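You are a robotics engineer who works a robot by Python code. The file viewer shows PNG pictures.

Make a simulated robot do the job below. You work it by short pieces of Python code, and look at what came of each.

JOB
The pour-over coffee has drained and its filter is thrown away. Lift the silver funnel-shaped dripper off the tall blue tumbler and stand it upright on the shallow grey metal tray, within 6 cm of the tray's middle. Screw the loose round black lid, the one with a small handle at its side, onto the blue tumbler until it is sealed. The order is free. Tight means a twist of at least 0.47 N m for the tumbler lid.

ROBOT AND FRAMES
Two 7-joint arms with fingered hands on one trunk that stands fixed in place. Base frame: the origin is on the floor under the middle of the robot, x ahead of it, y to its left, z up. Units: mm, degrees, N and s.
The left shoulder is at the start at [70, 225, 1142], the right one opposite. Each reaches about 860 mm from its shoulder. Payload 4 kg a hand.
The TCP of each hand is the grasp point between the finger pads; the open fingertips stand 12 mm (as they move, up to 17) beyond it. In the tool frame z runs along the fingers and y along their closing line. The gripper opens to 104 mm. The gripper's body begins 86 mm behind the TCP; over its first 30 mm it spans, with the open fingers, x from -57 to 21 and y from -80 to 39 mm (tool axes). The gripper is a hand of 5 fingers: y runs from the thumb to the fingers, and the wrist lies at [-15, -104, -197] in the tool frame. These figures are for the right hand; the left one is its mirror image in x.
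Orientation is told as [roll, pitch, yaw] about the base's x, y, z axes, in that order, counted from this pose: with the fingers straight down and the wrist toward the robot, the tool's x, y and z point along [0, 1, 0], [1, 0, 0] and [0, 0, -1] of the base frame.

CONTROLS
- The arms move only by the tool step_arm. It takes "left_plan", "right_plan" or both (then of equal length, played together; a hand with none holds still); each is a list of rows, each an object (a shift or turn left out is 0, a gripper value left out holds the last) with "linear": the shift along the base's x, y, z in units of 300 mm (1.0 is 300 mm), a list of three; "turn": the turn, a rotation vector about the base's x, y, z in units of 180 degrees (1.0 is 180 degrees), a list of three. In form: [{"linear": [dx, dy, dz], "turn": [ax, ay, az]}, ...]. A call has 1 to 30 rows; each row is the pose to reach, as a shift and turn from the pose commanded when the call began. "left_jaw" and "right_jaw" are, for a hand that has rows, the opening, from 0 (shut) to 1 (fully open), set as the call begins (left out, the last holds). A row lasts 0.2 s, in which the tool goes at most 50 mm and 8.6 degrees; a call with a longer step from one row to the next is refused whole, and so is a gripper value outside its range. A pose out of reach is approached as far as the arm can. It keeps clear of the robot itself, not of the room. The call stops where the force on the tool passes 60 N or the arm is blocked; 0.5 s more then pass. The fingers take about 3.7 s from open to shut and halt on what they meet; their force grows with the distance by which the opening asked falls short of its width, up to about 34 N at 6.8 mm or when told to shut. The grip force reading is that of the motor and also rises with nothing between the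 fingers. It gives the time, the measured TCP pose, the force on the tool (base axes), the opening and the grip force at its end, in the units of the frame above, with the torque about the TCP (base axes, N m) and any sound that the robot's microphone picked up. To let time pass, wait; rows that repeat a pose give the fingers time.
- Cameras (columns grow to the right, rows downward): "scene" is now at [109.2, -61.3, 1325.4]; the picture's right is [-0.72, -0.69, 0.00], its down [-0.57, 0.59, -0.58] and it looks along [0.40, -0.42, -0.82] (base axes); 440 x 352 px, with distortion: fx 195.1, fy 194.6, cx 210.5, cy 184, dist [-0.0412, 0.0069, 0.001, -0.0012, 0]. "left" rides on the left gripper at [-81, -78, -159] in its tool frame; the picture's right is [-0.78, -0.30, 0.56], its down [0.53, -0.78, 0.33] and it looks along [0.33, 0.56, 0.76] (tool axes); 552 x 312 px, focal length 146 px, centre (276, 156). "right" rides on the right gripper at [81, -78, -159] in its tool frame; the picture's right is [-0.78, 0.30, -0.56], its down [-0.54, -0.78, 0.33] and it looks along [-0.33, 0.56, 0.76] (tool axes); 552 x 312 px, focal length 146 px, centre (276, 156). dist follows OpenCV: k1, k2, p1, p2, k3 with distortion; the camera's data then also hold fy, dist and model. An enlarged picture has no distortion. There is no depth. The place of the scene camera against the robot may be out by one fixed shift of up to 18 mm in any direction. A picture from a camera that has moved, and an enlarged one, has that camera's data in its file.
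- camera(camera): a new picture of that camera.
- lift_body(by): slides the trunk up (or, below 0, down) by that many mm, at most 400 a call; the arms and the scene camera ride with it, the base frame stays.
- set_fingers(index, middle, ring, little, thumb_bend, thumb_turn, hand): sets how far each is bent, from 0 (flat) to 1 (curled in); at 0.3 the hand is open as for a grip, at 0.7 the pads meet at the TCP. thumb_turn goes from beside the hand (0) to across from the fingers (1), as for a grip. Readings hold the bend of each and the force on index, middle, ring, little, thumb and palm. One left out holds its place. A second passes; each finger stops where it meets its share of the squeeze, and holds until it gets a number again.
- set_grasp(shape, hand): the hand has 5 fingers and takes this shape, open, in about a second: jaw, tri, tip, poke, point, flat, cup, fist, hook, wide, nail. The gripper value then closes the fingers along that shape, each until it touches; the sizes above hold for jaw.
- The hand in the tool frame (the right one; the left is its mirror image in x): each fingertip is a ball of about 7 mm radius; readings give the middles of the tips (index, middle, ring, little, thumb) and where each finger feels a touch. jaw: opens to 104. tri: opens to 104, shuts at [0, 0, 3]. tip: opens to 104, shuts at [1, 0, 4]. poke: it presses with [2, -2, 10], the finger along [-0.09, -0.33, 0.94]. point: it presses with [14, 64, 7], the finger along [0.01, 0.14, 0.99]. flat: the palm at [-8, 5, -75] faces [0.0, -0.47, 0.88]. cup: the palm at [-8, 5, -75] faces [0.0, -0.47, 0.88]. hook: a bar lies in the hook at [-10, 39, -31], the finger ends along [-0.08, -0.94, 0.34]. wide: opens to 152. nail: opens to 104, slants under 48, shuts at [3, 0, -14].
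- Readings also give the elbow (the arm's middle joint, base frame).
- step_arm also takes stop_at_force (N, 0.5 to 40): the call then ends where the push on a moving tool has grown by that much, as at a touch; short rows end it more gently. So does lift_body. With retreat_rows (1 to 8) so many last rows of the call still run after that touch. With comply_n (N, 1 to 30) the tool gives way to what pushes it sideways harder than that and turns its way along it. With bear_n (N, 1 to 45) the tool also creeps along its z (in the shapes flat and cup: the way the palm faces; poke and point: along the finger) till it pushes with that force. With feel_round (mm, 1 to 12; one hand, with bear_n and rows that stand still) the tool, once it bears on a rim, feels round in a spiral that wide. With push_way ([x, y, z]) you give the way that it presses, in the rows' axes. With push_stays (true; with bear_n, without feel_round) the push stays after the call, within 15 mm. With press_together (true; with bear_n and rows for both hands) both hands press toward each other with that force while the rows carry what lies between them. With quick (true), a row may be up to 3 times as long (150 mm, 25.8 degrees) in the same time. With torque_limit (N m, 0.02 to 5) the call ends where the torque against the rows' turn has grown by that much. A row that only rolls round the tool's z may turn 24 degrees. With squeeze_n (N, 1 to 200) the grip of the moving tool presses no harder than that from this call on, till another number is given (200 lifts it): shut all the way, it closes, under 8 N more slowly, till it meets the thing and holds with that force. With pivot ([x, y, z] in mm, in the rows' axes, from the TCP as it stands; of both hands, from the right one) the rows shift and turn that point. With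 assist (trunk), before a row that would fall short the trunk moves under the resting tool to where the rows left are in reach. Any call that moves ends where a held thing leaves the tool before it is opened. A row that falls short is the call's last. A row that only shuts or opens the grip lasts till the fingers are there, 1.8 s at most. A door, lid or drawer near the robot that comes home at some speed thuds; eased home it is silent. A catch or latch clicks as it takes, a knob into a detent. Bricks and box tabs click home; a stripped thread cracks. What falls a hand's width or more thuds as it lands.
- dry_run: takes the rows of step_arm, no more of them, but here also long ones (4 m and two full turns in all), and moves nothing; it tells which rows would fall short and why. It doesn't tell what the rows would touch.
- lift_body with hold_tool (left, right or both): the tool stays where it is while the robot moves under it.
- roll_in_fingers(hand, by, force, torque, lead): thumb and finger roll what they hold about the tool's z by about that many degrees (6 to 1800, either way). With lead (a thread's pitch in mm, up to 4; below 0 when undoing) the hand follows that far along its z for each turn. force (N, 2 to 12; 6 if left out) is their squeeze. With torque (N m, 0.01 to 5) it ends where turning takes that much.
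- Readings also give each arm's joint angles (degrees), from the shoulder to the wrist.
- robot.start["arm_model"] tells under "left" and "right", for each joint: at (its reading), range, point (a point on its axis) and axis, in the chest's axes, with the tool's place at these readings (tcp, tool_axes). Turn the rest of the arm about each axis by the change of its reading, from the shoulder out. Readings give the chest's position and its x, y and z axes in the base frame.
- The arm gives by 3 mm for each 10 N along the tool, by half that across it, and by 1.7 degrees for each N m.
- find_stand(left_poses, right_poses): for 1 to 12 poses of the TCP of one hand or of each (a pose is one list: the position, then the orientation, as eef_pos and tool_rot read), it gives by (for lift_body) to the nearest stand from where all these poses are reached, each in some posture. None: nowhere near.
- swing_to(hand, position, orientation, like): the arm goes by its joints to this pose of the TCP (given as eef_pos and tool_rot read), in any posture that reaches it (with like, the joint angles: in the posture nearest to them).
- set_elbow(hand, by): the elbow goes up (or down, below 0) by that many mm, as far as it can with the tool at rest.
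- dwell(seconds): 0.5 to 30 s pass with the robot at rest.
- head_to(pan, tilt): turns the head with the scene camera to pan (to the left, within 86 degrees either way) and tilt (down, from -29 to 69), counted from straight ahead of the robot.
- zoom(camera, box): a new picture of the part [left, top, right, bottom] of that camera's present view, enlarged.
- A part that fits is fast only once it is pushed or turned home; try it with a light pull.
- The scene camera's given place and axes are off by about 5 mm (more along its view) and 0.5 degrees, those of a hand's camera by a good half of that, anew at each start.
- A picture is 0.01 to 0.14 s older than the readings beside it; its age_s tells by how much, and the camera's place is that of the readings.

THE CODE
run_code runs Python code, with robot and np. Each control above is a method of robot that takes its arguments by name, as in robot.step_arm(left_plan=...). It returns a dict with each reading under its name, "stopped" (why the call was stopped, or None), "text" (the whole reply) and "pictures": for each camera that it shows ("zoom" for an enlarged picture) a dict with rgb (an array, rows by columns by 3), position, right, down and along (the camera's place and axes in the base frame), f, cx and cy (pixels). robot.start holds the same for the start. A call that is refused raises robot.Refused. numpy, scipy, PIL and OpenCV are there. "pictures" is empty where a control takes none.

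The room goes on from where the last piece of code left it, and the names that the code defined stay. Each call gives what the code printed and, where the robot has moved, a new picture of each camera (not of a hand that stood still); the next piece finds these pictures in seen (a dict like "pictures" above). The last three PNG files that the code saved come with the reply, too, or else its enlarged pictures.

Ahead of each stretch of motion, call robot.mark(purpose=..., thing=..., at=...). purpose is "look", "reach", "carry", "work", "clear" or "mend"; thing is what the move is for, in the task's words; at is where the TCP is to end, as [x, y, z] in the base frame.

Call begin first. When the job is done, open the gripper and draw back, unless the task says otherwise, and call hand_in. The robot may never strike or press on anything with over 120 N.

Request:
begin()

```text
The code runs in /workdir/runs/start0.
clock: 0.0
left_eef_pos: [606.4, -73.8, 1151.3]
left_tool_rot: [0.1, 0.1, 0.0]
left_contact_force: [-0.1, 0.2, 0.1]
left_moment: [0.01, 0.01, -0.02]
left_gripper_width: 103.5
left_gripper_force: 0.1
left_shape: jaw
left_bend: [0.3, 0.3, 0.3, 0.3, 0.3, 0.97]
left_finger forces: [0.0, 0.1, 0.1, 0.0, 0.0, 0.0]
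left_fingertips: [[-5.8, 58.5, 2.9], [11.2, 58.8, 4.0], [28.2, 59.6, -0.1], [42.4, 56.9, -18.8], [0.3, -59.0, 2.1]]
left_joint angles: [112.2, 1.3, -84.3, 66.6, -105.7, 88.9, -115.3]
left_elbow: [377.8, 213.5, 1269.4]
right_eef_pos: [285.5, -422.6, 1087.0]
right_tool_rot: [0.0, -0.1, 0.0]
right_contact_force: [0.6, 0.8, -0.2]
right_moment: [-0.01, 0.0, 0.0]
right_gripper_width: 103.5
right_gripper_force: 0.0
right_shape: jaw
right_bend: [0.3, 0.3, 0.3, 0.3, 0.3, 0.97]
right_finger forces: [0.1, 0.1, 0.1, 0.0, 0.0, 0.0]
right_fingertips: [[6.0, 58.3, 2.8], [-11.3, 59.1, 3.8], [-28.0, 59.0, -0.2], [-43.2, 57.0, -19.2], [0.2, -59.1, 2.5]]
right_joint angles: [-18.0, 65.2, 75.9, 135.9, 93.2, -112.7, 23.6]
right_elbow: [38.7, -533.6, 1025.0]
trunk travel left (down, up): [-637.0, 303.0]
chest position: [0.9, 0.1, 1141.7]
chest axes: [[1.0, 0.0002, -0.0002], [-0.0002, 1.0, 0.0002], [0.0002, -0.0002, 1.0]]
head pan, tilt: [-46.0, 54.7]
at 0 s; pictures: scene, right, left
```

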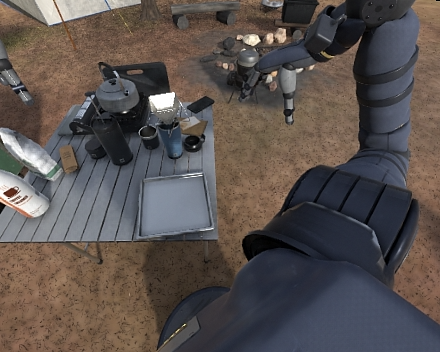

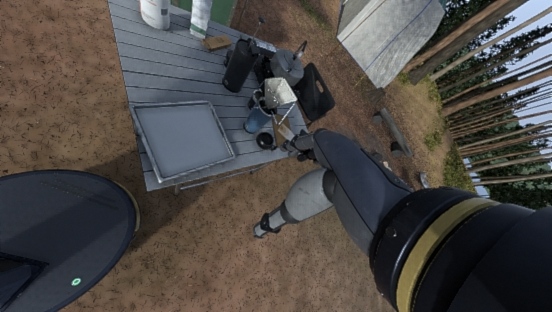

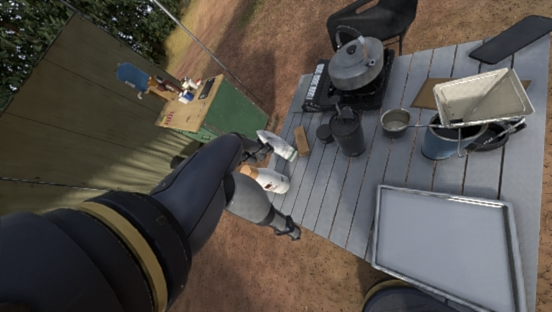

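```python
import numpy as np, cv2
from PIL import Image
print(robot.start.keys())
for k,v in robot.start['pictures'].items():
    print(k,{a:b for a,b in v.items() if a!='rgb'})
print(robot.start['arm_model'])
z1=robot.zoom(camera='scene',box=[120,80,220,160]);print(z1['text'])
z2=robot.zoom(camera='left',box=[400,55,552,175]);print(z2['text'])
z3=robot.zoom(camera='right',box=[225,65,325,160]);print(z3['text'])
```

```text
dict_keys(['stopped', 'text', 'clock', 'left_eef_pos', 'left_tool_rot', 'left_contact_force', 'left_moment', 'left_gripper_width', 'left_gripper_force', 'left_shape', 'left_bend', 'left_finger forces', 'left_fingertips', 'left_joint angles', 'left_elbow', 'right_eef_pos', 'right_tool_rot', 'right_contact_force', 'right_moment', 'right_gripper_width', 'right_gripper_force', 'right_shape', 'right_bend', 'right_finger forces', 'right_fingertips', 'right_joint angles', 'right_elbow', 'trunk travel left (down, up)', 'chest position', 'chest axes', 'head pan, tilt', 'pictures', 'arm_model'])
scene {'position': array([ 109.2,  -61.3, 1325.4]), 'right': array([-0.7192, -0.6948,  0.    ]), 'down': array([-0.5669,  0.5869, -0.5781]), 'along': array([ 0.4017, -0.4158, -0.816 ]), 'f': 195.1, 'cx': 210.5, 'cy': 184.0, 'fy': 194.6, 'dist': array([-0.0412,  0.0069,  0.001 , -0.0012,  0.    ]), 'model': 'radial', 'age_s': 0.049}
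right {'position': array([ 207. , -340.9, 1245.8]), 'right': array([ 0.2968, -0.7762,  0.5562]), 'down': array([-0.7763, -0.5353, -0.3327]), 'along': array([ 0.556 , -0.333 , -0.7615]), 'f': 146.5, 'cx': 276.0, 'cy': 156.0, 'age_s': 0.042}
left {'position': array([ 528.2, -156.1, 1310.3]), 'right': array([-0.2964, -0.7764, -0.5562]), 'down': array([-0.777 ,  0.5347, -0.3323]), 'along': array([ 0.5554,  0.3337, -0.7617]), 'f': 146.5, 'cx': 276.0, 'cy': 156.0, 'age_s': 0.024}
{'left': {'at': [112.18, 1.33, -84.31, 66.63, -105.7, 88.93, -115.28], 'range': [[-66.0, 170.0], [-23.0, 147.0], [-147.0, 147.0], [2.0, 144.0], [-164.0, 164.0], [-115.0, 115.0], [-172.0, 172.0]], 'point': [[69.8, 155.2, 0.0], [69.8, 225.2, 0.0], [161.5, 227.5, 37.4], [375.0, 213.0, 126.6], [427.1, 131.7, 156.8], [501.4, -58.9, 207.8], [534.5, -58.8, 163.9]], 'axis': [[0.0, -1.0, 0.0002], [-0.3776, 0.0002, 0.926], [-0.9257, -0.0233, -0.3775], [0.3779, -0.0992, -0.9205], [-0.3525, 0.9039, -0.2422], [0.7219, 0.4274, 0.5442], [-0.6019, -0.0002, 0.7986]], 'slides': [False, False, False, False, False, False, False], 'tcp': [605.9, -73.8, 10.6], 'tool_axes': [[-0.0004, 1.0, -0.0001], [1.0, 0.0004, 0.0001], [0.0001, -0.0001, -1.0]]}, 'right': {'at': [-17.97, 65.17, 75.87, 135.94, 93.22, -112.67, 23.56], 'range': [[-66.0, 170.0], [-23.0, 147.0], [-147.0, 147.0], [2.0, 144.0], [-164.0, 164.0], [-115.0, 115.0], [-172.0, 172.0]], 'point': [[69.8, -154.8, 0.1], [69.8, -224.8, 0.1], [57.0, -314.6, -39.4], [37.2, -532.4, -116.4], [86.6, -514.3, -30.0], [180.0, -436.5, 142.2], [213.1, -436.5, 98.3]], 'axis': [[0.0, -1.0, 0.0002], [-0.9513, 0.0001, 0.3083], [-0.1295, -0.9076, -0.3993], [-0.8542, -0.1024, 0.5098], [0.4433, 0.3691, 0.8169], [0.3194, -0.9165, 0.2409], [0.602, -0.0001, -0.7985]], 'slides': [False, False,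 False, False, False, False, False], 'tcp': [284.5, -421.5, -55.0], 'tool_axes': [[-0.0002, 1.0, -0.0002], [1.0, 0.0002, 0.0002], [0.0002, -0.0002, -1.0]]}}
4.26 times; it has an f, cx and cy of its own
2.60 times; it has an f, cx and cy of its own
3.28 times; it has an f, cx and cy of its own
at 0 s; pictures: 002_zoom.png, 003_zoom.png, 004_zoom.png
```

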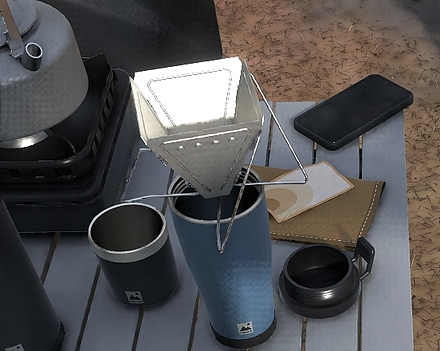

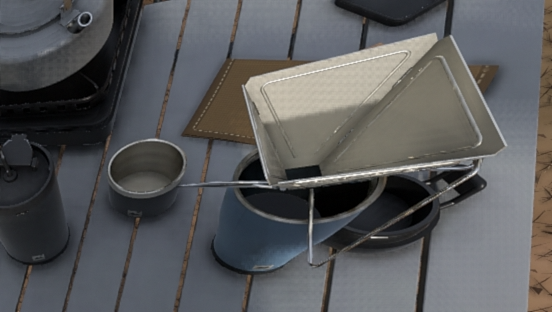

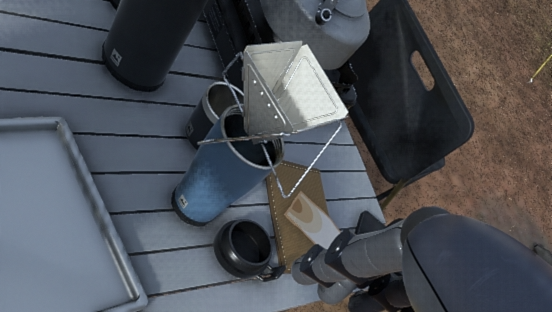

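```python
def cam(p): return {a:b for a,b in p.items() if a!='rgb'}
def Z(camera,box):
    return robot.zoom(camera=camera,box=box)['pictures']['zoom']
def save(p,name,s=2):
    im=Image.fromarray(np.asarray(p['rgb']).astype('uint8'))
    im=im.resize((im.width*s,im.height*s),Image.BICUBIC); im.save(name)
a1=Z('scene',[135,85,205,141]); a2=Z('scene',[150,115,220,171]); 
a3=Z('right',[235,105,327,157])
save(a1,'a1.png');save(a2,'a2.png');save(a3,'a3.png')
for a in (a1,a2,a3): print(cam(a),a['rgb'].shape)
```

```text
{'position': array([ 109.2,  -61.3, 1325.4]), 'right': array([-0.7192, -0.6948,  0.    ]), 'down': array([-0.5669,  0.5869, -0.5781]), 'along': array([ 0.4017, -0.4158, -0.816 ]), 'f': 1185.1, 'cx': 469.3, 'cy': 613.4, 'age_s': 0.049} (351, 440, 3)
{'position': array([ 109.2,  -61.3, 1325.4]), 'right': array([-0.7192, -0.6948,  0.    ]), 'down': array([-0.5669,  0.5869, -0.5781]), 'along': array([ 0.4017, -0.4158, -0.816 ]), 'f': 1205.7, 'cx': 378.6, 'cy': 431.2, 'age_s': 0.049} (351, 440, 3)
{'position': array([ 207. , -340.9, 1245.8]), 'right': array([ 0.2968, -0.7762,  0.5562]), 'down': array([-0.7763, -0.5353, -0.3327]), 'along': array([ 0.556 , -0.333 , -0.7615]), 'f': 879.0, 'cx': 246.0, 'cy': 306.0, 'age_s': 0.042} (312, 552, 3)
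at 0 s; pictures: a1.png, a2.png, a3.png
```

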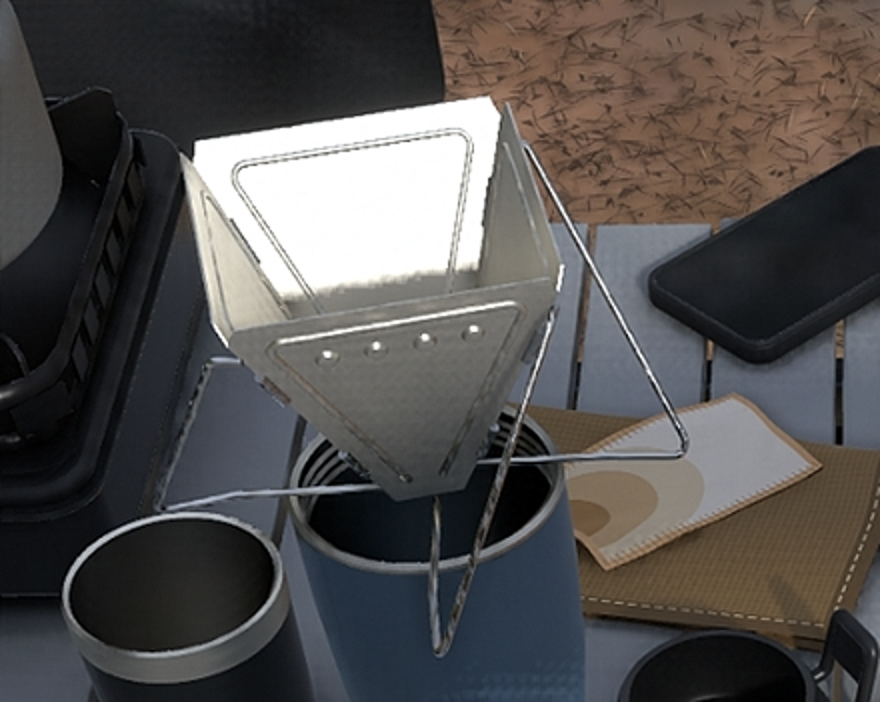

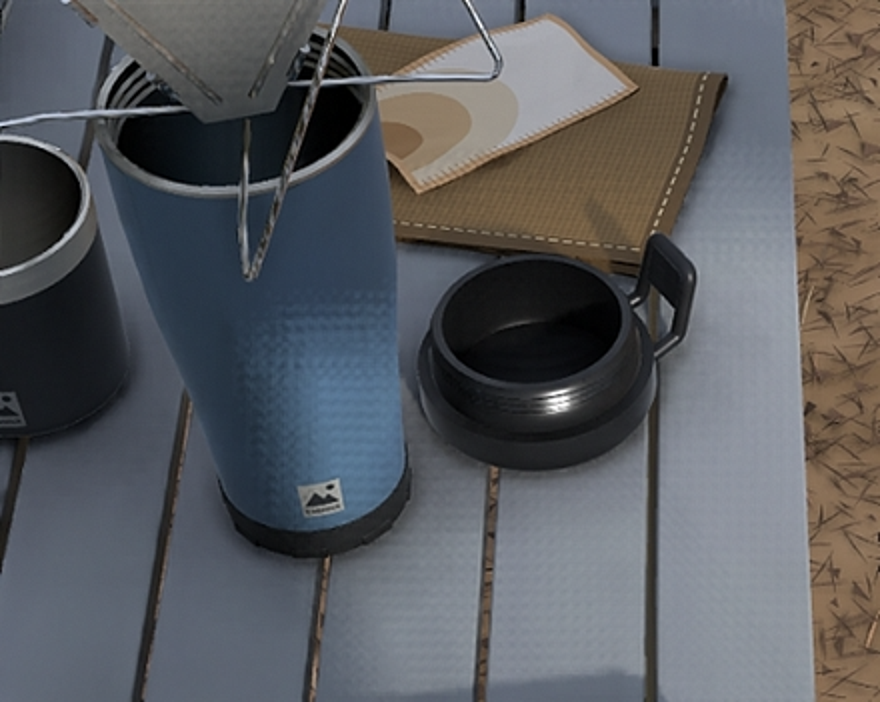

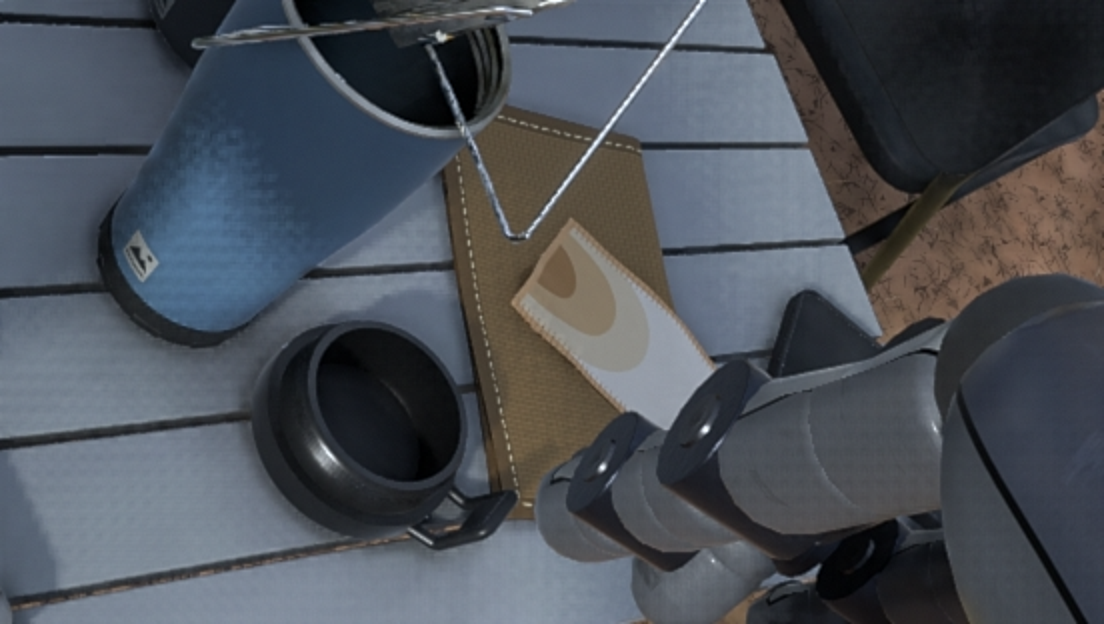

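```python
b1=Z('scene',[175,123,215,155]); b2=Z('left',[455,110,547,162]); b3=Z('left',[410,105,502,165])
save(b1,'a1.png');save(b2,'a2.png');save(b3,'a3.png')
for a in (b1,b2,b3): print(cam(a),a['rgb'].shape)
```

```text
{'position': array([ 109.2,  -61.3, 1325.4]), 'right': array([-0.7192, -0.6948,  0.    ]), 'down': array([-0.5669,  0.5869, -0.5781]), 'along': array([ 0.4017, -0.4158, -0.816 ]), 'f': 2113.4, 'cx': 388.4, 'cy': 666.3, 'age_s': 0.049} (351, 440, 3)
{'position': array([ 528.2, -156.1, 1310.3]), 'right': array([-0.2964, -0.7764, -0.5562]), 'down': array([-0.777 ,  0.5347, -0.3323]), 'along': array([ 0.5554,  0.3337, -0.7617]), 'f': 879.0, 'cx': -1074.0, 'cy': 276.0, 'age_s': 0.024} (312, 552, 3)
{'position': array([ 528.2, -156.1, 1310.3]), 'right': array([-0.2964, -0.7764, -0.5562]), 'down': array([-0.777 ,  0.5347, -0.3323]), 'along': array([ 0.5554,  0.3337, -0.7617]), 'f': 761.8, 'cx': -660.0, 'cy': 265.2, 'age_s': 0.024} (312, 552, 3)
at 0 s; pictures: a1.png, a2.png, a3.png
```

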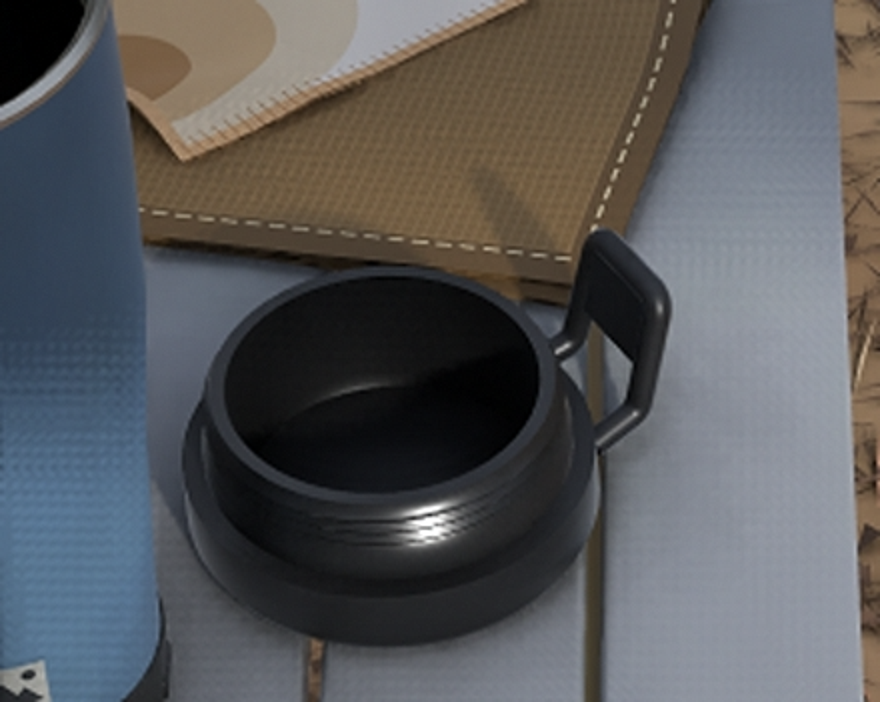

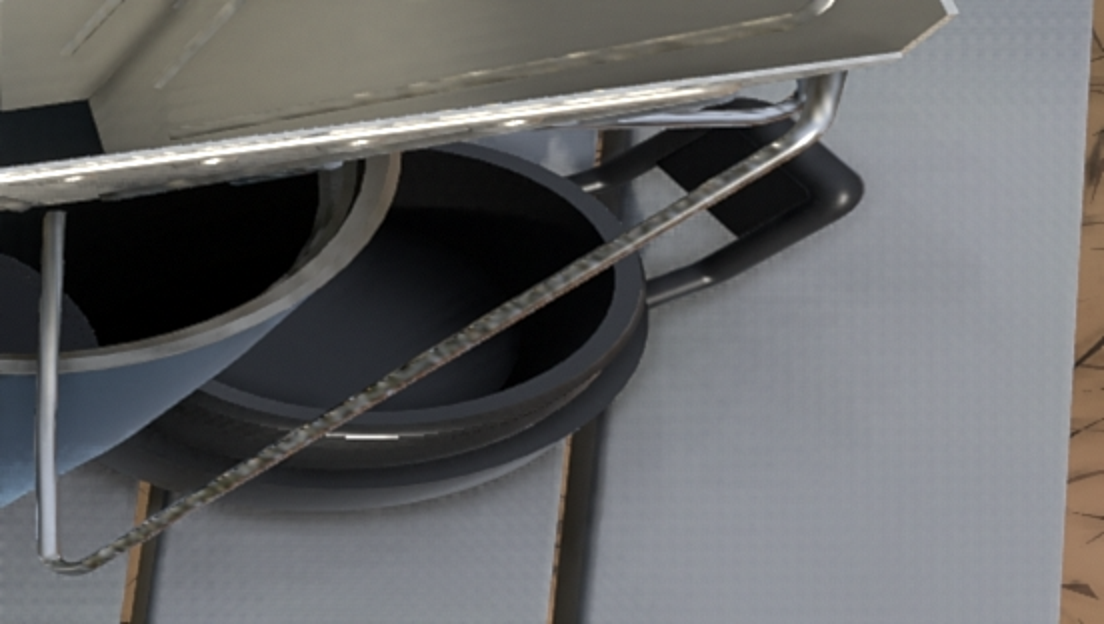

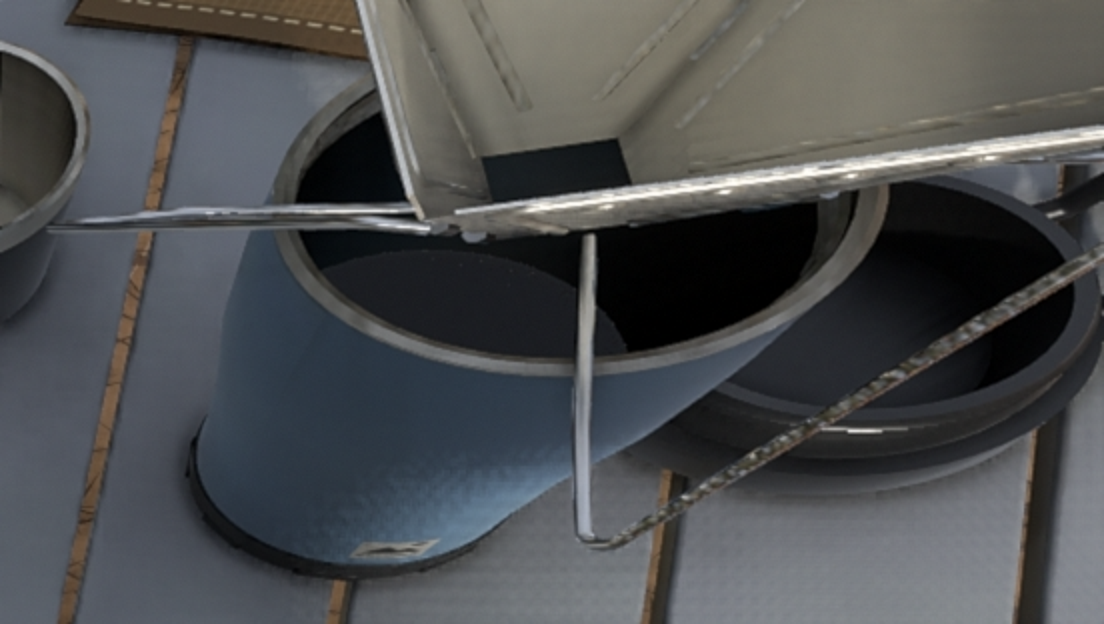

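```python
def ray(p,u,v):
    if 'dist' in p and p.get('dist') is not None:
        K=np.array([[p['f'],0,p['cx']],[0,p.get('fy',p['f']),p['cy']],[0,0,1]])
        x,y=cv2.undistortPoints(np.array([[[u,v]]],float),K,np.array(p['dist'])).ravel()
    else:
        x=(u-p['cx'])/p['f'];y=(v-p['cy'])/p['f']
    d=np.array(p['right'])*x+np.array(p['down'])*y+np.array(p['along'])
    return np.array(p['position'],float),d/np.linalg.norm(d)
def proj(p,X):
    X=np.atleast_2d(X)-np.array(p['position'])
    x=X@p['right']/(X@p['along']);y=X@p['down']/(X@p['along'])
    if 'dist' in p:
        k1,k2,p1,p2,k3=p['dist'];r2=x*x+y*y;k=1+k1*r2+k2*r2*r2
        x,y=x*k+2*p1*x*y+p2*(r2+2*x*x),y*k+p1*(r2+2*y*y)+2*p2*x*y
    return np.c_[x*p['f']+p['cx'],y*p.get('fy',p['f'])+p['cy']]
def tri(*obs,s=2):
    A=np.zeros((3,3));b=np.zeros(3);R=[]
    for p,u,v in obs:
        o,d=ray(p,u/s,v/s);M=np.eye(3)-np.outer(d,d);A+=M;b+=M@o;R.append((o,M))
    X=np.linalg.solve(A,b)
    return X.round(1),[(M@(X-o)).round(1) for o,M in R]
def onz(p,u,v,z,s=2):
    o,d=ray(p,u/s,v/s);return (o+d*(z-o[2])/d[2]).round(1)
np.set_printoptions(suppress=True,linewidth=150,precision=3)
print('L1',tri((a1,441,655),(a3,195,44),(b3,597,547)))
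print('L2',tri((a1,686,453),(a3,518,237)))
print('L3',tri((a1,160,508),(b3,52,230)))
print('logo',tri((a2,321,497),(a3,140,256),(b3,395,549)))
print('logo hands',tri((a3,140,256),(b3,395,549)))
print('L1 hands',tri((a3,195,44),(b3,597,547)))
c1=Z('right',[240,70,332,122]); c2=Z('left',[425,60,545,135]); c3=Z('scene',[125,160,230,244])
save(c1,'a1.png');save(c2,'a2.png');save(c3,'a3.png')
```

```text
L1 (array([ 584.7, -350.2,  863.8]), [array([ 0.8, -5.6,  4.2]), array([-4.2,  5.3, -4.5]), array([3.4, 0.3, 0.3])])
L2 (array([ 628.5, -475.7,  842.1]), [array([ 3.8, -0. ,  4.1]), array([-3.8,  0. , -4.1])])
L3 (array([ 693.1, -328.2,  864. ]), [array([-0.6, -3.1,  1. ]), array([ 0.6,  3.1, -1. ])])
logo (array([ 620.8, -380. ,  726.7]), [array([ 0.9, -5.3,  3.5]), array([-4.4,  5.2, -4. ]), array([3.5, 0.1, 0.5])])
logo hands (array([ 617.8, -380.8,  735.9]), [array([-1.7,  3.8, -1.7]), array([ 1.7, -3.8,  1.7])])
L1 hands (array([ 582.2, -351.6,  871.4]), [array([-1.7,  3.7, -1.8]), array([ 1.7, -3.7,  1.8])])
at 0 s; pictures: a1.png, a2.png, a3.png
```

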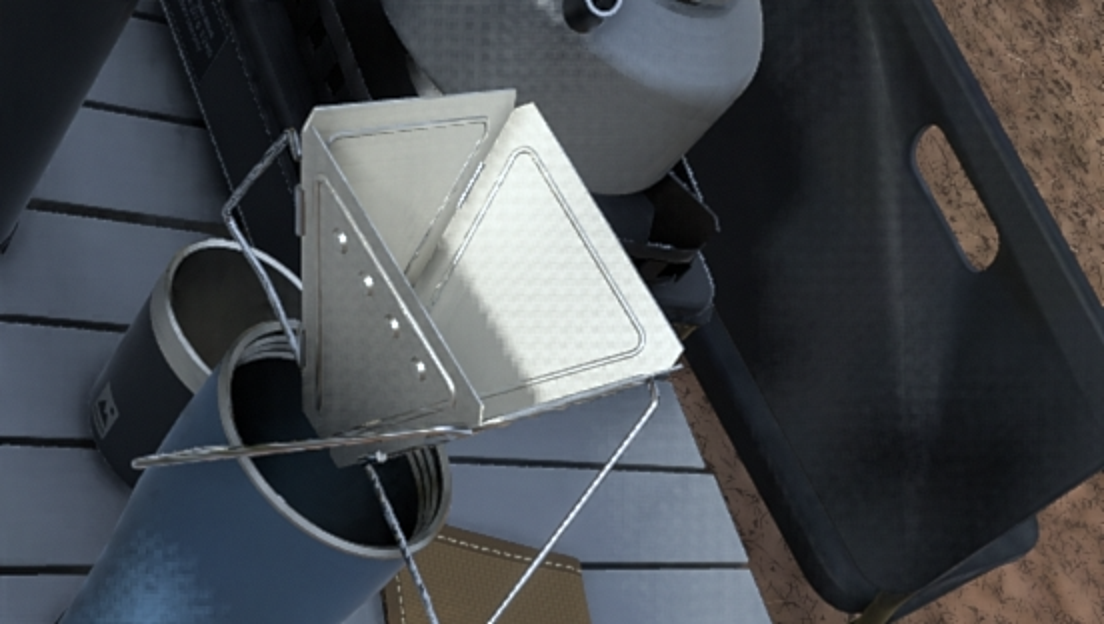

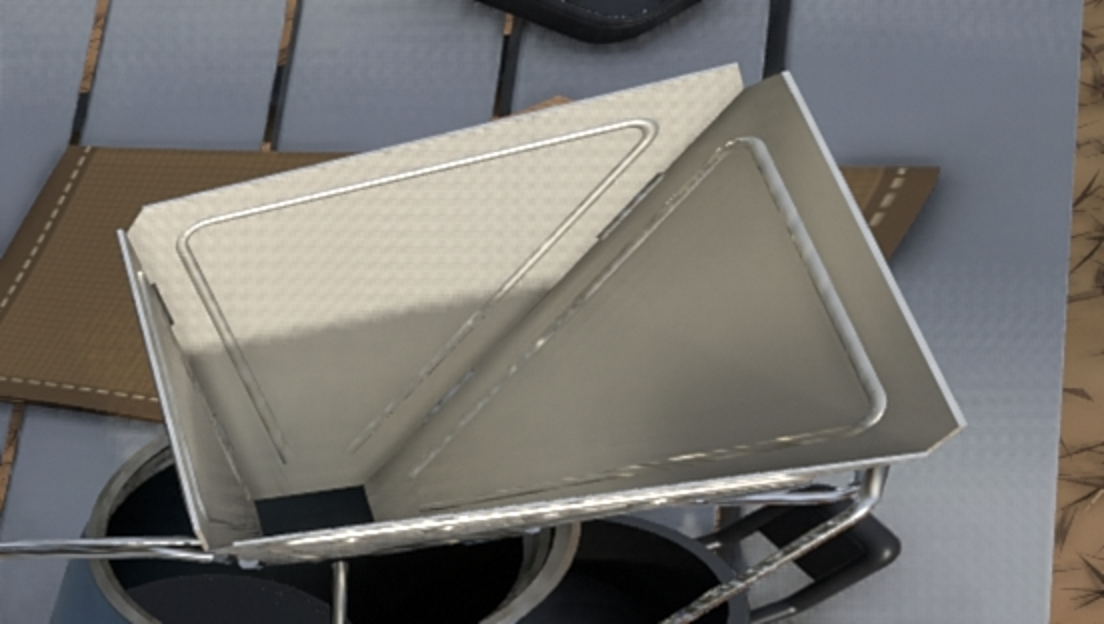

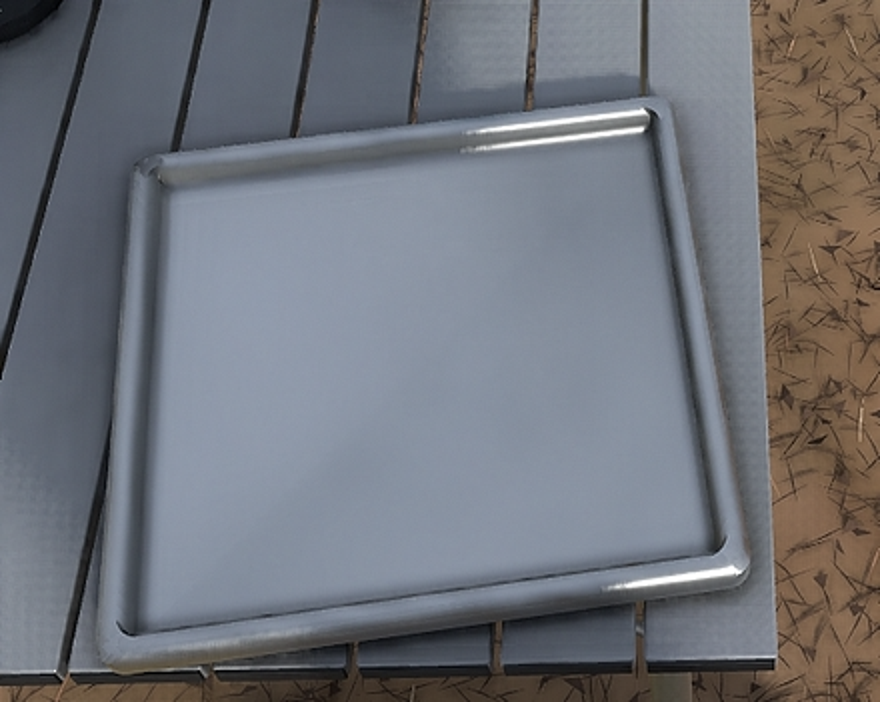

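```python
d1=Z('right',[110,95,280,195]); d2=Z('left',[340,180,552,312]); d3=Z('scene',[230,60,310,130])
save(d1,'a1.png');save(d2,'a2.png');save(d3,'a3.png')
from scipy.spatial.transform import Rotation as Rot
R0=np.array([[0,1,0],[1,0,0],[0,0,-1.]]).T
def Rof(rpy): return Rot.from_euler('xyz',rpy,degrees=True).as_matrix()@R0
def rpyof(R): return Rot.from_matrix(R@R0.T).as_euler('xyz',degrees=True)
def tips(r,h): return np.array(r[h+'_eef_pos'])+np.array(r[h+'_fingertips'])@Rof(r[h+'_tool_rot']).T
print(proj(d3,tips(robot.start,'right'))*2)
print(proj(robot.start['pictures']['scene'],tips(robot.start,'left')))
print(proj(robot.start['pictures']['left'],tips(robot.start,'left')))
print(proj(robot.start['pictures']['right'],tips(robot.start,'right')))
```

```text
[[189.075 363.384]
 [230.466 337.65 ]
 [275.61  295.081]
 [335.767 195.065]
 [643.981 563.561]]
[[ 17.74   73.477]
 [  8.81   77.107]
 [ -2.741  78.094]
 [-20.121  71.132]
 [ 32.662  95.407]]
[[269.613 148.528]
 [261.764 154.574]
 [252.118 159.02 ]
 [237.418 161.414]
 [293.963 231.366]]
[[282.23  148.194]
 [290.349 154.113]
 [299.7   158.955]
 [315.106 161.323]
 [257.097 230.929]]
at 0 s; pictures: a1.png, a2.png, a3.png
```

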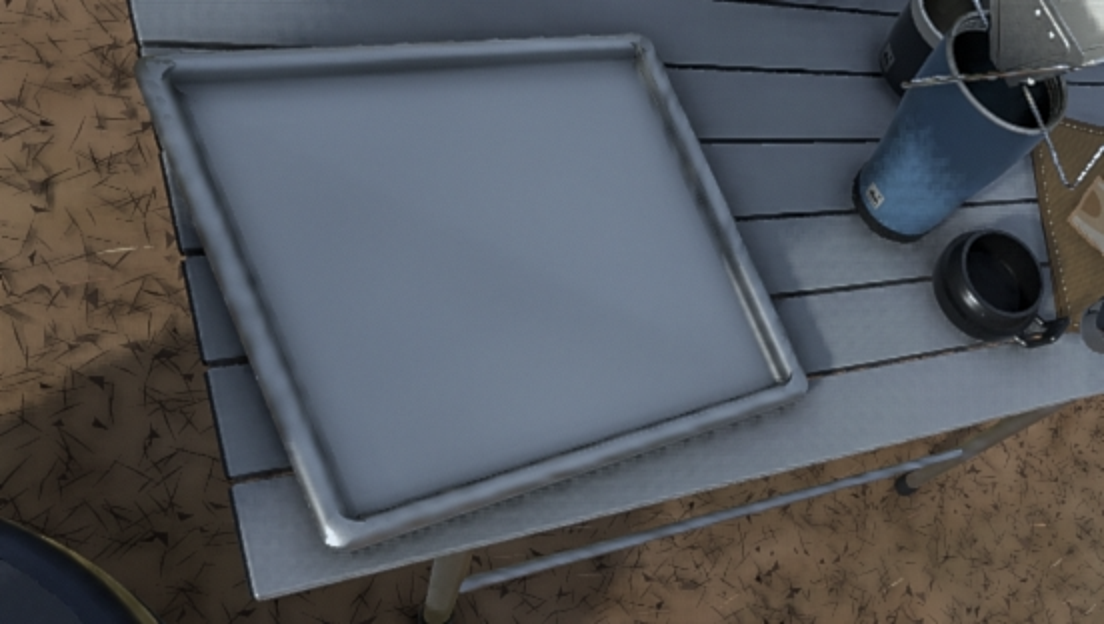

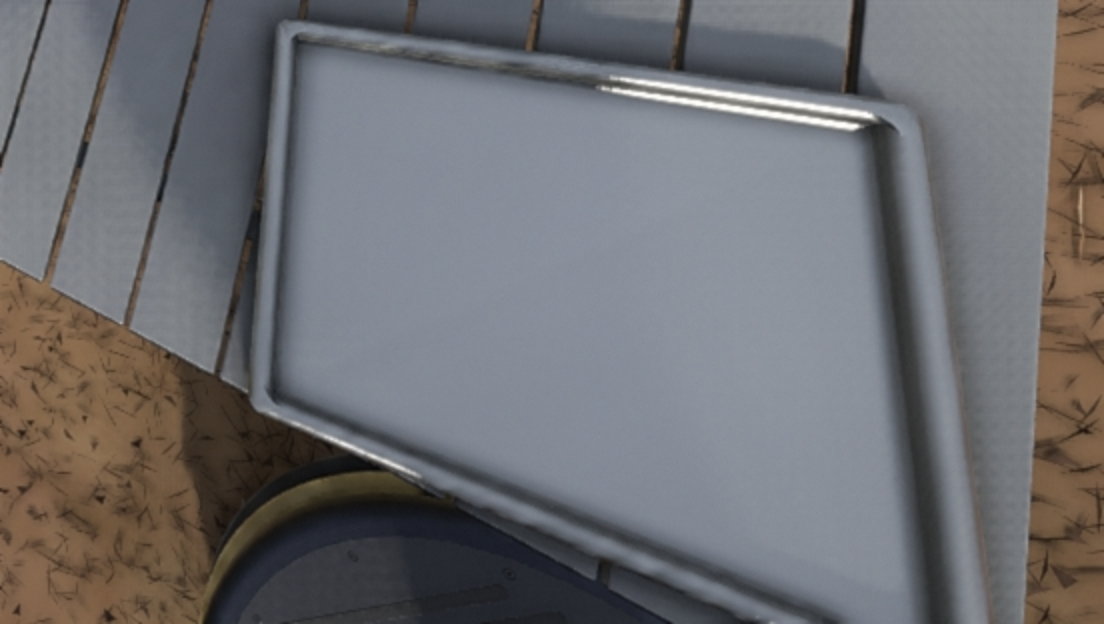

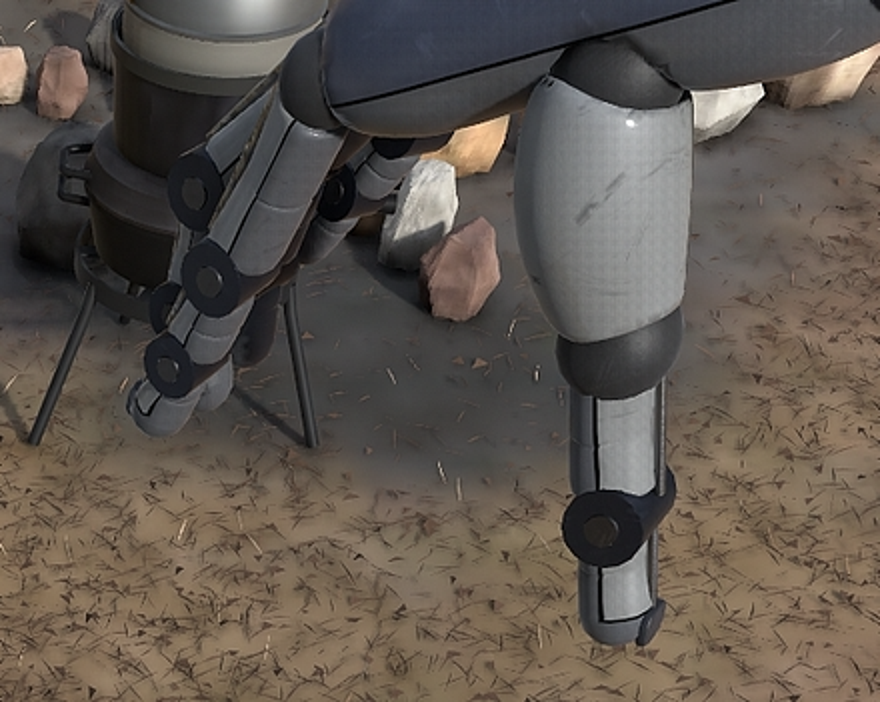

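```python
from scipy.optimize import least_squares
for p in (a1,a2,b1,c3,d3): p['name']='scene'
for p in (a3,c1,d1): p['name']='right'
for p in (b2,b3,c2,d2): p['name']='left'
_Z=Z
def Z(camera,box):
    p=robot.zoom(camera=camera,box=box)['pictures']['zoom'];p['name']=camera;return p
OBS={
'L1':[(a1,441,655),(a3,195,44),(b3,597,547),(c1,136,463)],
'L2':[(a1,686,453),(a3,518,237)],
'L3':[(a1,160,508),(b3,52,230),(c1,226,214)],
'logo':[(a2,321,497),(a3,140,256),(b3,395,549)],
'farL':[(a1,196,141),(c1,533,103),(c2,143,206)],
'farR':[(a1,489,96),(c1,683,348),(c2,738,64)],
'rightF':[(a1,507,102),(c1,681,367),(c2,786,72)],
'rightN':[(a1,562,265),(c2,963,424)],
'nearR':[(c1,482,405),(c2,925,455)],
'nearL':[(a1,232,332),(c1,313,123),(c2,236,545)],
'leftN':[(a1,217,325),(c1,316,108)],
'leftF':[(a1,180,152),(c1,515,89),(c2,121,231)],
'riv1':[(a1,327,357),(c1,340,239)],
'riv4':[(a1,473,334),(c1,418,368)],
'trayFL':[(c3,157,172),(d1,638,52),(d2,297,39)],
'trayFR':[(c3,655,114),(d1,788,378),(d2,893,125)],
'trayNL':[(c3,123,632),(d1,167,70),(d2,273,398)],
'trayNR':[(c3,723,548),(d1,355,519)],
'tableC':[(c3,776,660),(d1,257,599)],
'clothFR':[(a2,727,74),(c2,940,168)],
'lidHtopN':[(b1,665,297),(b2,858,190)],
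}
KN=[(d3,162,408,tips(robot.start,'right')[0],1.5),(d3,612,612,tips(robot.start,'right')[4],1.5)]
names=['scene','right','left']
CAL={n:np.zeros(6) for n in names}
def fix(p,c=None):
    c=CAL[p['name']] if c is None else c
    R=np.array([p['right'],p['down'],p['along']]).T
    R2=R@Rot.from_rotvec(np.radians(c[3:])).as_matrix()
    q=dict(p);q['position']=p['position']+R@c[:3];q['right'],q['down'],q['along']=R2.T;return q
def BA(skip=()):
    keys=[k for k in OBS if k not in skip]
    X0=np.array([tri(*OBS[k])[0] for k in keys])
    def res(x):
        C={n:x[6*i:6*i+6] for i,n in enumerate(names)};X=x[18:].reshape(-1,3);r=[]
        for k,P in zip(keys,X):
            for p,u,v in OBS[k]:
                o,d=ray(fix(p,C[p['name']]),u/2,v/2);r+=list(np.cross(d,P-o)/0.7)
        for p,u,v,P,s in KN:
            o,d=ray(fix(p,C[p['name']]),u/2,v/2);r+=list(np.cross(d,P-o)/s)
        r+=list(C['scene']/[10,10,11,.4,.4,.4])+list(C['right']/[2,2,3,.25,.25,.25])+list(C['left']/[2,2,3,.25,.25,.25])
        return np.array(r)
    s=least_squares(res,np.r_[np.zeros(18),X0.ravel()])
    for i,n in enumerate(names): CAL[n]=s.x[6*i:6*i+6];print(n,CAL[n])
    print('cost',s.cost)
    PT={}
    for k in keys:
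        t=tri(*[(fix(p),u,v) for p,u,v in OBS[k]]);PT[k]=t[0];print(k,t[0],[round(np.linalg.norm(e),1) for e in t[1]])
    return PT
PT=BA(skip=('lidHtopN',))
```

```text
scene [  7.699 -12.471   2.956  -0.091  -0.103  -0.004]
right [-2.942  2.112 -0.991  0.012 -0.115 -0.256]
left [-0.081 -1.898 -3.647  0.077  0.245  0.054]
cost 16.028051340771405
L1 [ 579.1 -352.5  871.7] [np.float64(0.2), np.float64(0.1), np.float64(0.1), np.float64(0.4)]
L2 [ 597.5 -463.2  871.9] [np.float64(0.9), np.float64(0.9)]
L3 [ 689.2 -333.9  873. ] [np.float64(0.2), np.float64(0.2), np.float64(0.1)]
logo [ 614.2 -381.6  737.1] [np.float64(0.4), np.float64(0.4), np.float64(0.1)]
farL [ 704.9 -386.   961. ] [np.float64(0.2), np.float64(0.2), np.float64(0.2)]
farR [ 662.6 -457.7  961.6] [np.float64(0.1), np.float64(0.1), np.float64(0.1)]
rightF [ 656.5 -459.7  961. ] [np.float64(0.6), np.float64(0.5), np.float64(0.1)]
rightN [ 584.9 -418.2  961.1] [np.float64(0.1), np.float64(0.1)]
nearR [ 583.1 -412.   960.3] [np.float64(0.2), np.float64(0.2)]
nearL [ 624.3 -339.5  961.1] [np.float64(0.4), np.float64(0.3), np.float64(0.1)]
leftN [ 629.1 -338.   961.7] [np.float64(0.4), np.float64(0.4)]
leftF [ 702.2 -379.1  961.7] [np.float64(0.3), np.float64(0.2), np.float64(0.1)]
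riv1 [ 618.8 -361.7  944.7] [np.float64(0.2), np.float64(0.2)]
riv4 [ 599.8 -396.3  943.8] [np.float64(0.1), np.float64(0.1)]
trayFL [ 608.8 -212.5  722.5] [np.float64(1.1), np.float64(1.0), np.float64(1.0)]
trayFR [ 465.4 -396.9  726.8] [np.float64(1.0), np.float64(0.9), np.float64(0.5)]
trayNL [432.9 -75.6 724.3] [np.float64(0.2), np.float64(0.5), np.float64(0.5)]
trayNR [ 290.7 -262.8  721.5] [np.float64(0.4), np.float64(0.4)]
tableC [ 248.  -250.   700.3] [np.float64(0.4), np.float64(0.4)]
clothFR [ 694.  -657.7  717.3] [np.float64(0.1), np.float64(0.1)]
at 0 s; pictures: none, as the robot has not moved
```

```python
def fitcirc(obs,x0,fixz=None):
    def res(x):
        r=[]
        z=x[2] if fixz is None else fixz
        for p,pts in obs:
            q=fix(p)
            for u,v in pts:
                o,d=ray(q,u/2,v/2);P=o+d*(z-o[2])/d[2];r.append(np.hypot(*(P[:2]-x[:2]))-x[3])
        return np.array(r)
    s=least_squares(res,x0);return s.x.round(1),np.abs(s.fun).max().round(2)
print('rim outer',fitcirc([(a2,[(96,125),(112,162),(160,186),(220,195),(290,183),(345,150),(377,100),(366,58),(115,68)]),(b3,[(273,215),(300,285),(400,343),(550,376),(700,360),(820,300),(888,205),(310,120)]),(a3,[(283,10),(320,70),(380,122),(450,137),(500,105),(511,60)])],[643,-399,870,42]))
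print('rim inner',fitcirc([(a2,[(107,125),(160,176),(220,185),(290,172),(340,142)]),(b3,[(400,327),(550,357),(700,340),(810,283)]),(a3,[(297,10),(330,65),(385,112),(450,127)])],[643,-399,870,42]))
print('base bottom',fitcirc([(a2,[(240,535),(280,555),(330,557),(380,535),(408,497)]),(b3,[(190,480),(240,545),(340,579),(440,566)]),(a3,[(99,265),(125,315),(180,346),(220,342)])],[643,-399,700,35]))
print('plug top outer',fitcirc([(b1,[(205,390),(240,463),(300,497),(380,506),(470,485),(535,435),(557,375),(520,305),(460,275),(390,265),(300,283),(235,330)]),(a3,[(306,375),(320,338),(365,320),(420,345),(460,400),(466,445),(445,480),(405,492),(350,465),(315,420)]),(b2,[(645,280),(610,200),(500,152),(590,365),(480,415),(370,428),(250,412)])],[590,-470,735,35]))
print('plug top inner',fitcirc([(b1,[(224,390),(255,455),(310,484),(380,492),(460,474),(520,428),(540,375),(505,312),(455,286),(390,277),(305,294),(248,338)]),(a3,[(316,378),(328,345),(366,329),(415,352),(451,402),(457,443),(440,472),(405,482),(355,457),(324,417)]),(b2,[(613,280),(570,355),(470,398),(370,410),(260,397)])],[590,-470,735,35]))
print('flange top',fitcirc([(b1,[(184,460),(215,535),(290,585),(380,598),(480,575),(560,520),(597,445),(575,380)]),(a3,[(272,375),(280,440),(320,495),(380,523),(300,335)]),(b2,[(648,330),(590,410),(480,465),(350,487)])],[590,-470,715,42]))
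print('flange bot',fitcirc([(b1,[(200,555),(240,605),(300,635),(380,645),(470,627),(550,580),(595,515)]),(a3,[(251,410),(265,465),(305,515),(360,538)])],[590,-470,700,42]))
for k,o in {'htopN':[(b1,660,300),(b2,848,190),(a3,482,527)],'htopF':[(b1,600,240),(a3,510,497)],'hbendN':[(b1,640,410),(a3,440,545),(b2,715,275)],'hrootN':[(b1,600,440),(a3,413,532)],'hbendF':[(b1,572,345),(a3,470,505)]}.items():
    print(k,tri(*[(fix(p),u,v) for p,u,v in o]))
e1=Z('right',[250,125,285,155]);save(e1,'a1.png')
e2=Z('scene',[40,55,240,215]);save(e2,'a2.png')
```

```text
rim outer (array([ 642.9, -398.6,  872. ,   42.1]), np.float64(1.42))
rim inner (array([ 643.2, -399.1,  872.7,   38.9]), np.float64(0.78))
base bottom (array([ 642.3, -398.5,  707.3,   32. ]), np.float64(1.13))
plug top outer (array([ 622.9, -487.3,  741.1,   35.3]), np.float64(2.06))
plug top inner (array([ 622.8, -487.2,  741.4,   31.4]), np.float64(2.64))
flange top (array([ 624.3, -488. ,  722.8,   42.6]), np.float64(1.18))
flange bot (array([ 625. , -487.9,  708.6,   42.9]), np.float64(0.98))
htopN (array([ 598.2, -541.1,  744.6]), [array([0.5, 0.2, 0.2]), array([-0.4,  0.8, -0.6]), array([-0. , -1.1,  0.4])])
htopF (array([ 620.5, -546.9,  742.6]), [array([-0.5, -0. , -0.4]), array([0.5, 0. , 0.4])])
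hbendN (array([ 598.2, -535.7,  718.6]), [array([-0.1, -0.5,  0.3]), array([-0.4,  1. , -0.6]), array([ 0.5, -0.4,  0.3])])
hrootN (array([ 601.2, -526.4,  713.4]), [array([-0.4, -0. , -0.3]), array([0.4, 0. , 0.3])])
hbendF (array([ 629.5, -544.8,  711.1]), [array([0.4, 0. , 0.3]), array([-0.4, -0. , -0.3])])
at 0 s; pictures: a1.png, a2.png
```

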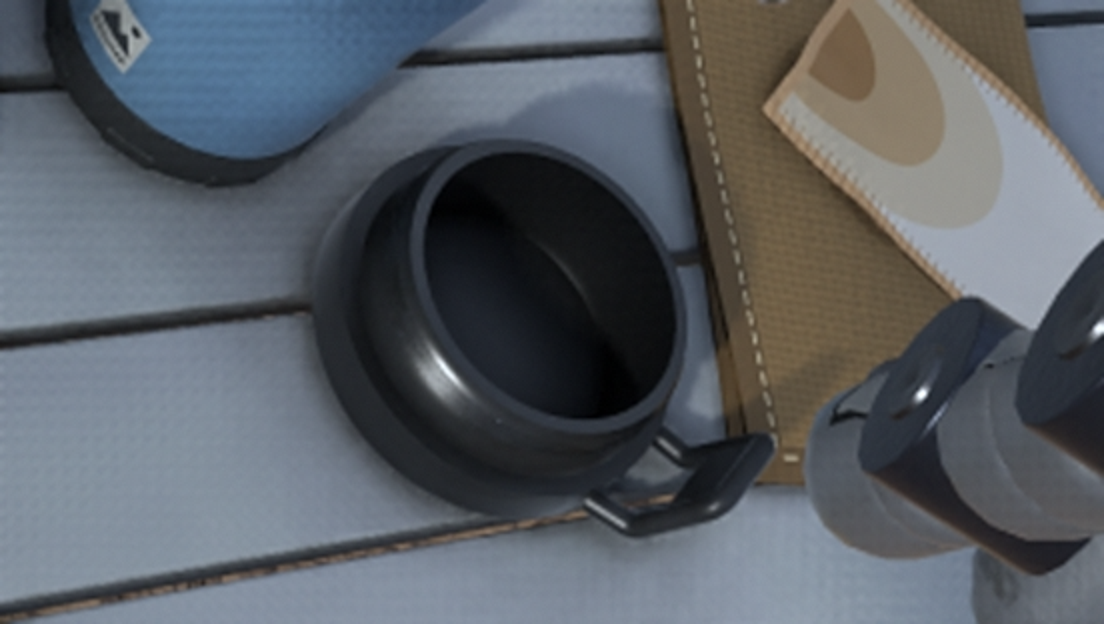

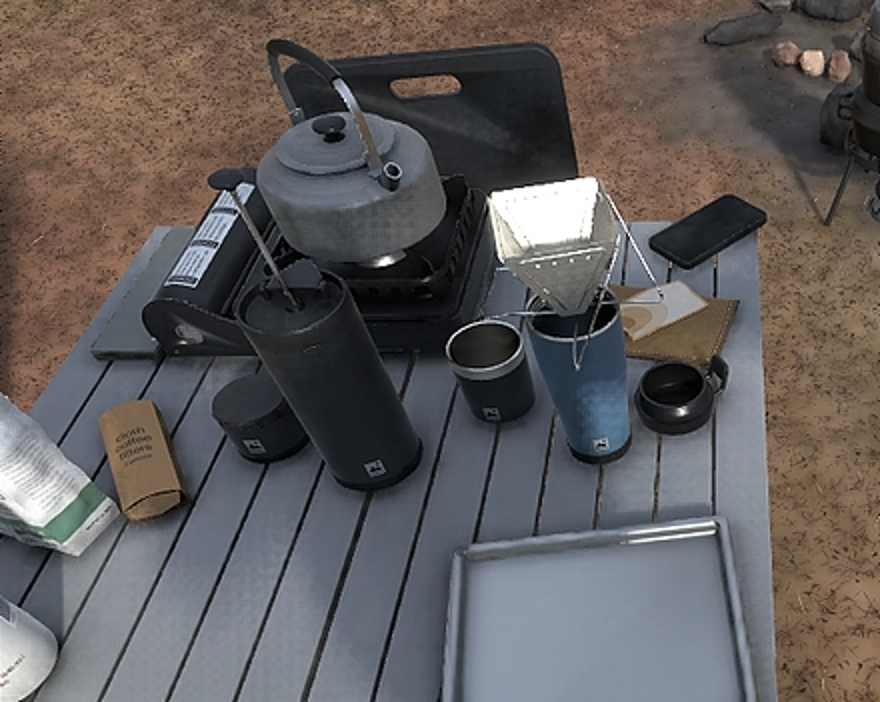

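```python
def avgZ(camera,box,n=4):
    ps=[Z(camera,box) for i in range(n)];p=ps[0];p['rgb']=np.mean([q['rgb'].astype(float) for q in ps],0);return p
def saveg(p,name,s=2,g=0.5):
    im=Image.fromarray((255*(np.asarray(p['rgb'],float)/255)**g).clip(0,255).astype('uint8'))
    im.resize((im.width*s,im.height*s),Image.BICUBIC).save(name)
saveg(b1,'a1.png');saveg(e1,'a2.png');saveg(b2,'a3.png')
# slat gap under the lid, from three cameras
for z in (696,700,704,708):
    L=[]
    for p,pts in ((a2,[(494,480),(481,690)]),(a3,[(240,417),(10,441)]),(b2,[(145,495),(129,610)])):
        P=[onz(fix(p),u,v,z) for u,v in pts];L.append(P)
    d=L[1][0]-L[1][1];d/=np.linalg.norm(d);n=np.array([-d[1],d[0],0])
    print(z,d,[[round(float(q@n),1) for q in P] for P in L])
for z in (708,712,716,720,724): 
    P=onz(fix(b1),380,386,z);print(z,np.hypot(P[0]-623.5,P[1]+487.5))
```

```text
696 [ 0.701 -0.713  0.   ] [[119.0, 118.0], [121.5, 121.5], [116.2, 115.9]]
700 [ 0.701 -0.713  0.   ] [[118.4, 117.4], [120.0, 120.0], [117.2, 117.0]]
704 [ 0.701 -0.713  0.   ] [[118.0, 116.9], [118.5, 118.5], [118.3, 118.0]]
708 [ 0.701 -0.713  0.   ] [[116.8, 115.9], [116.4, 116.4], [118.7, 118.4]]
708 35.78407467016573
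712 31.36367325426021
716 26.961453966728097
720 22.480435938833566
724 17.99999999999999
at 0 s; pictures: a1.png, a2.png, a3.png
```

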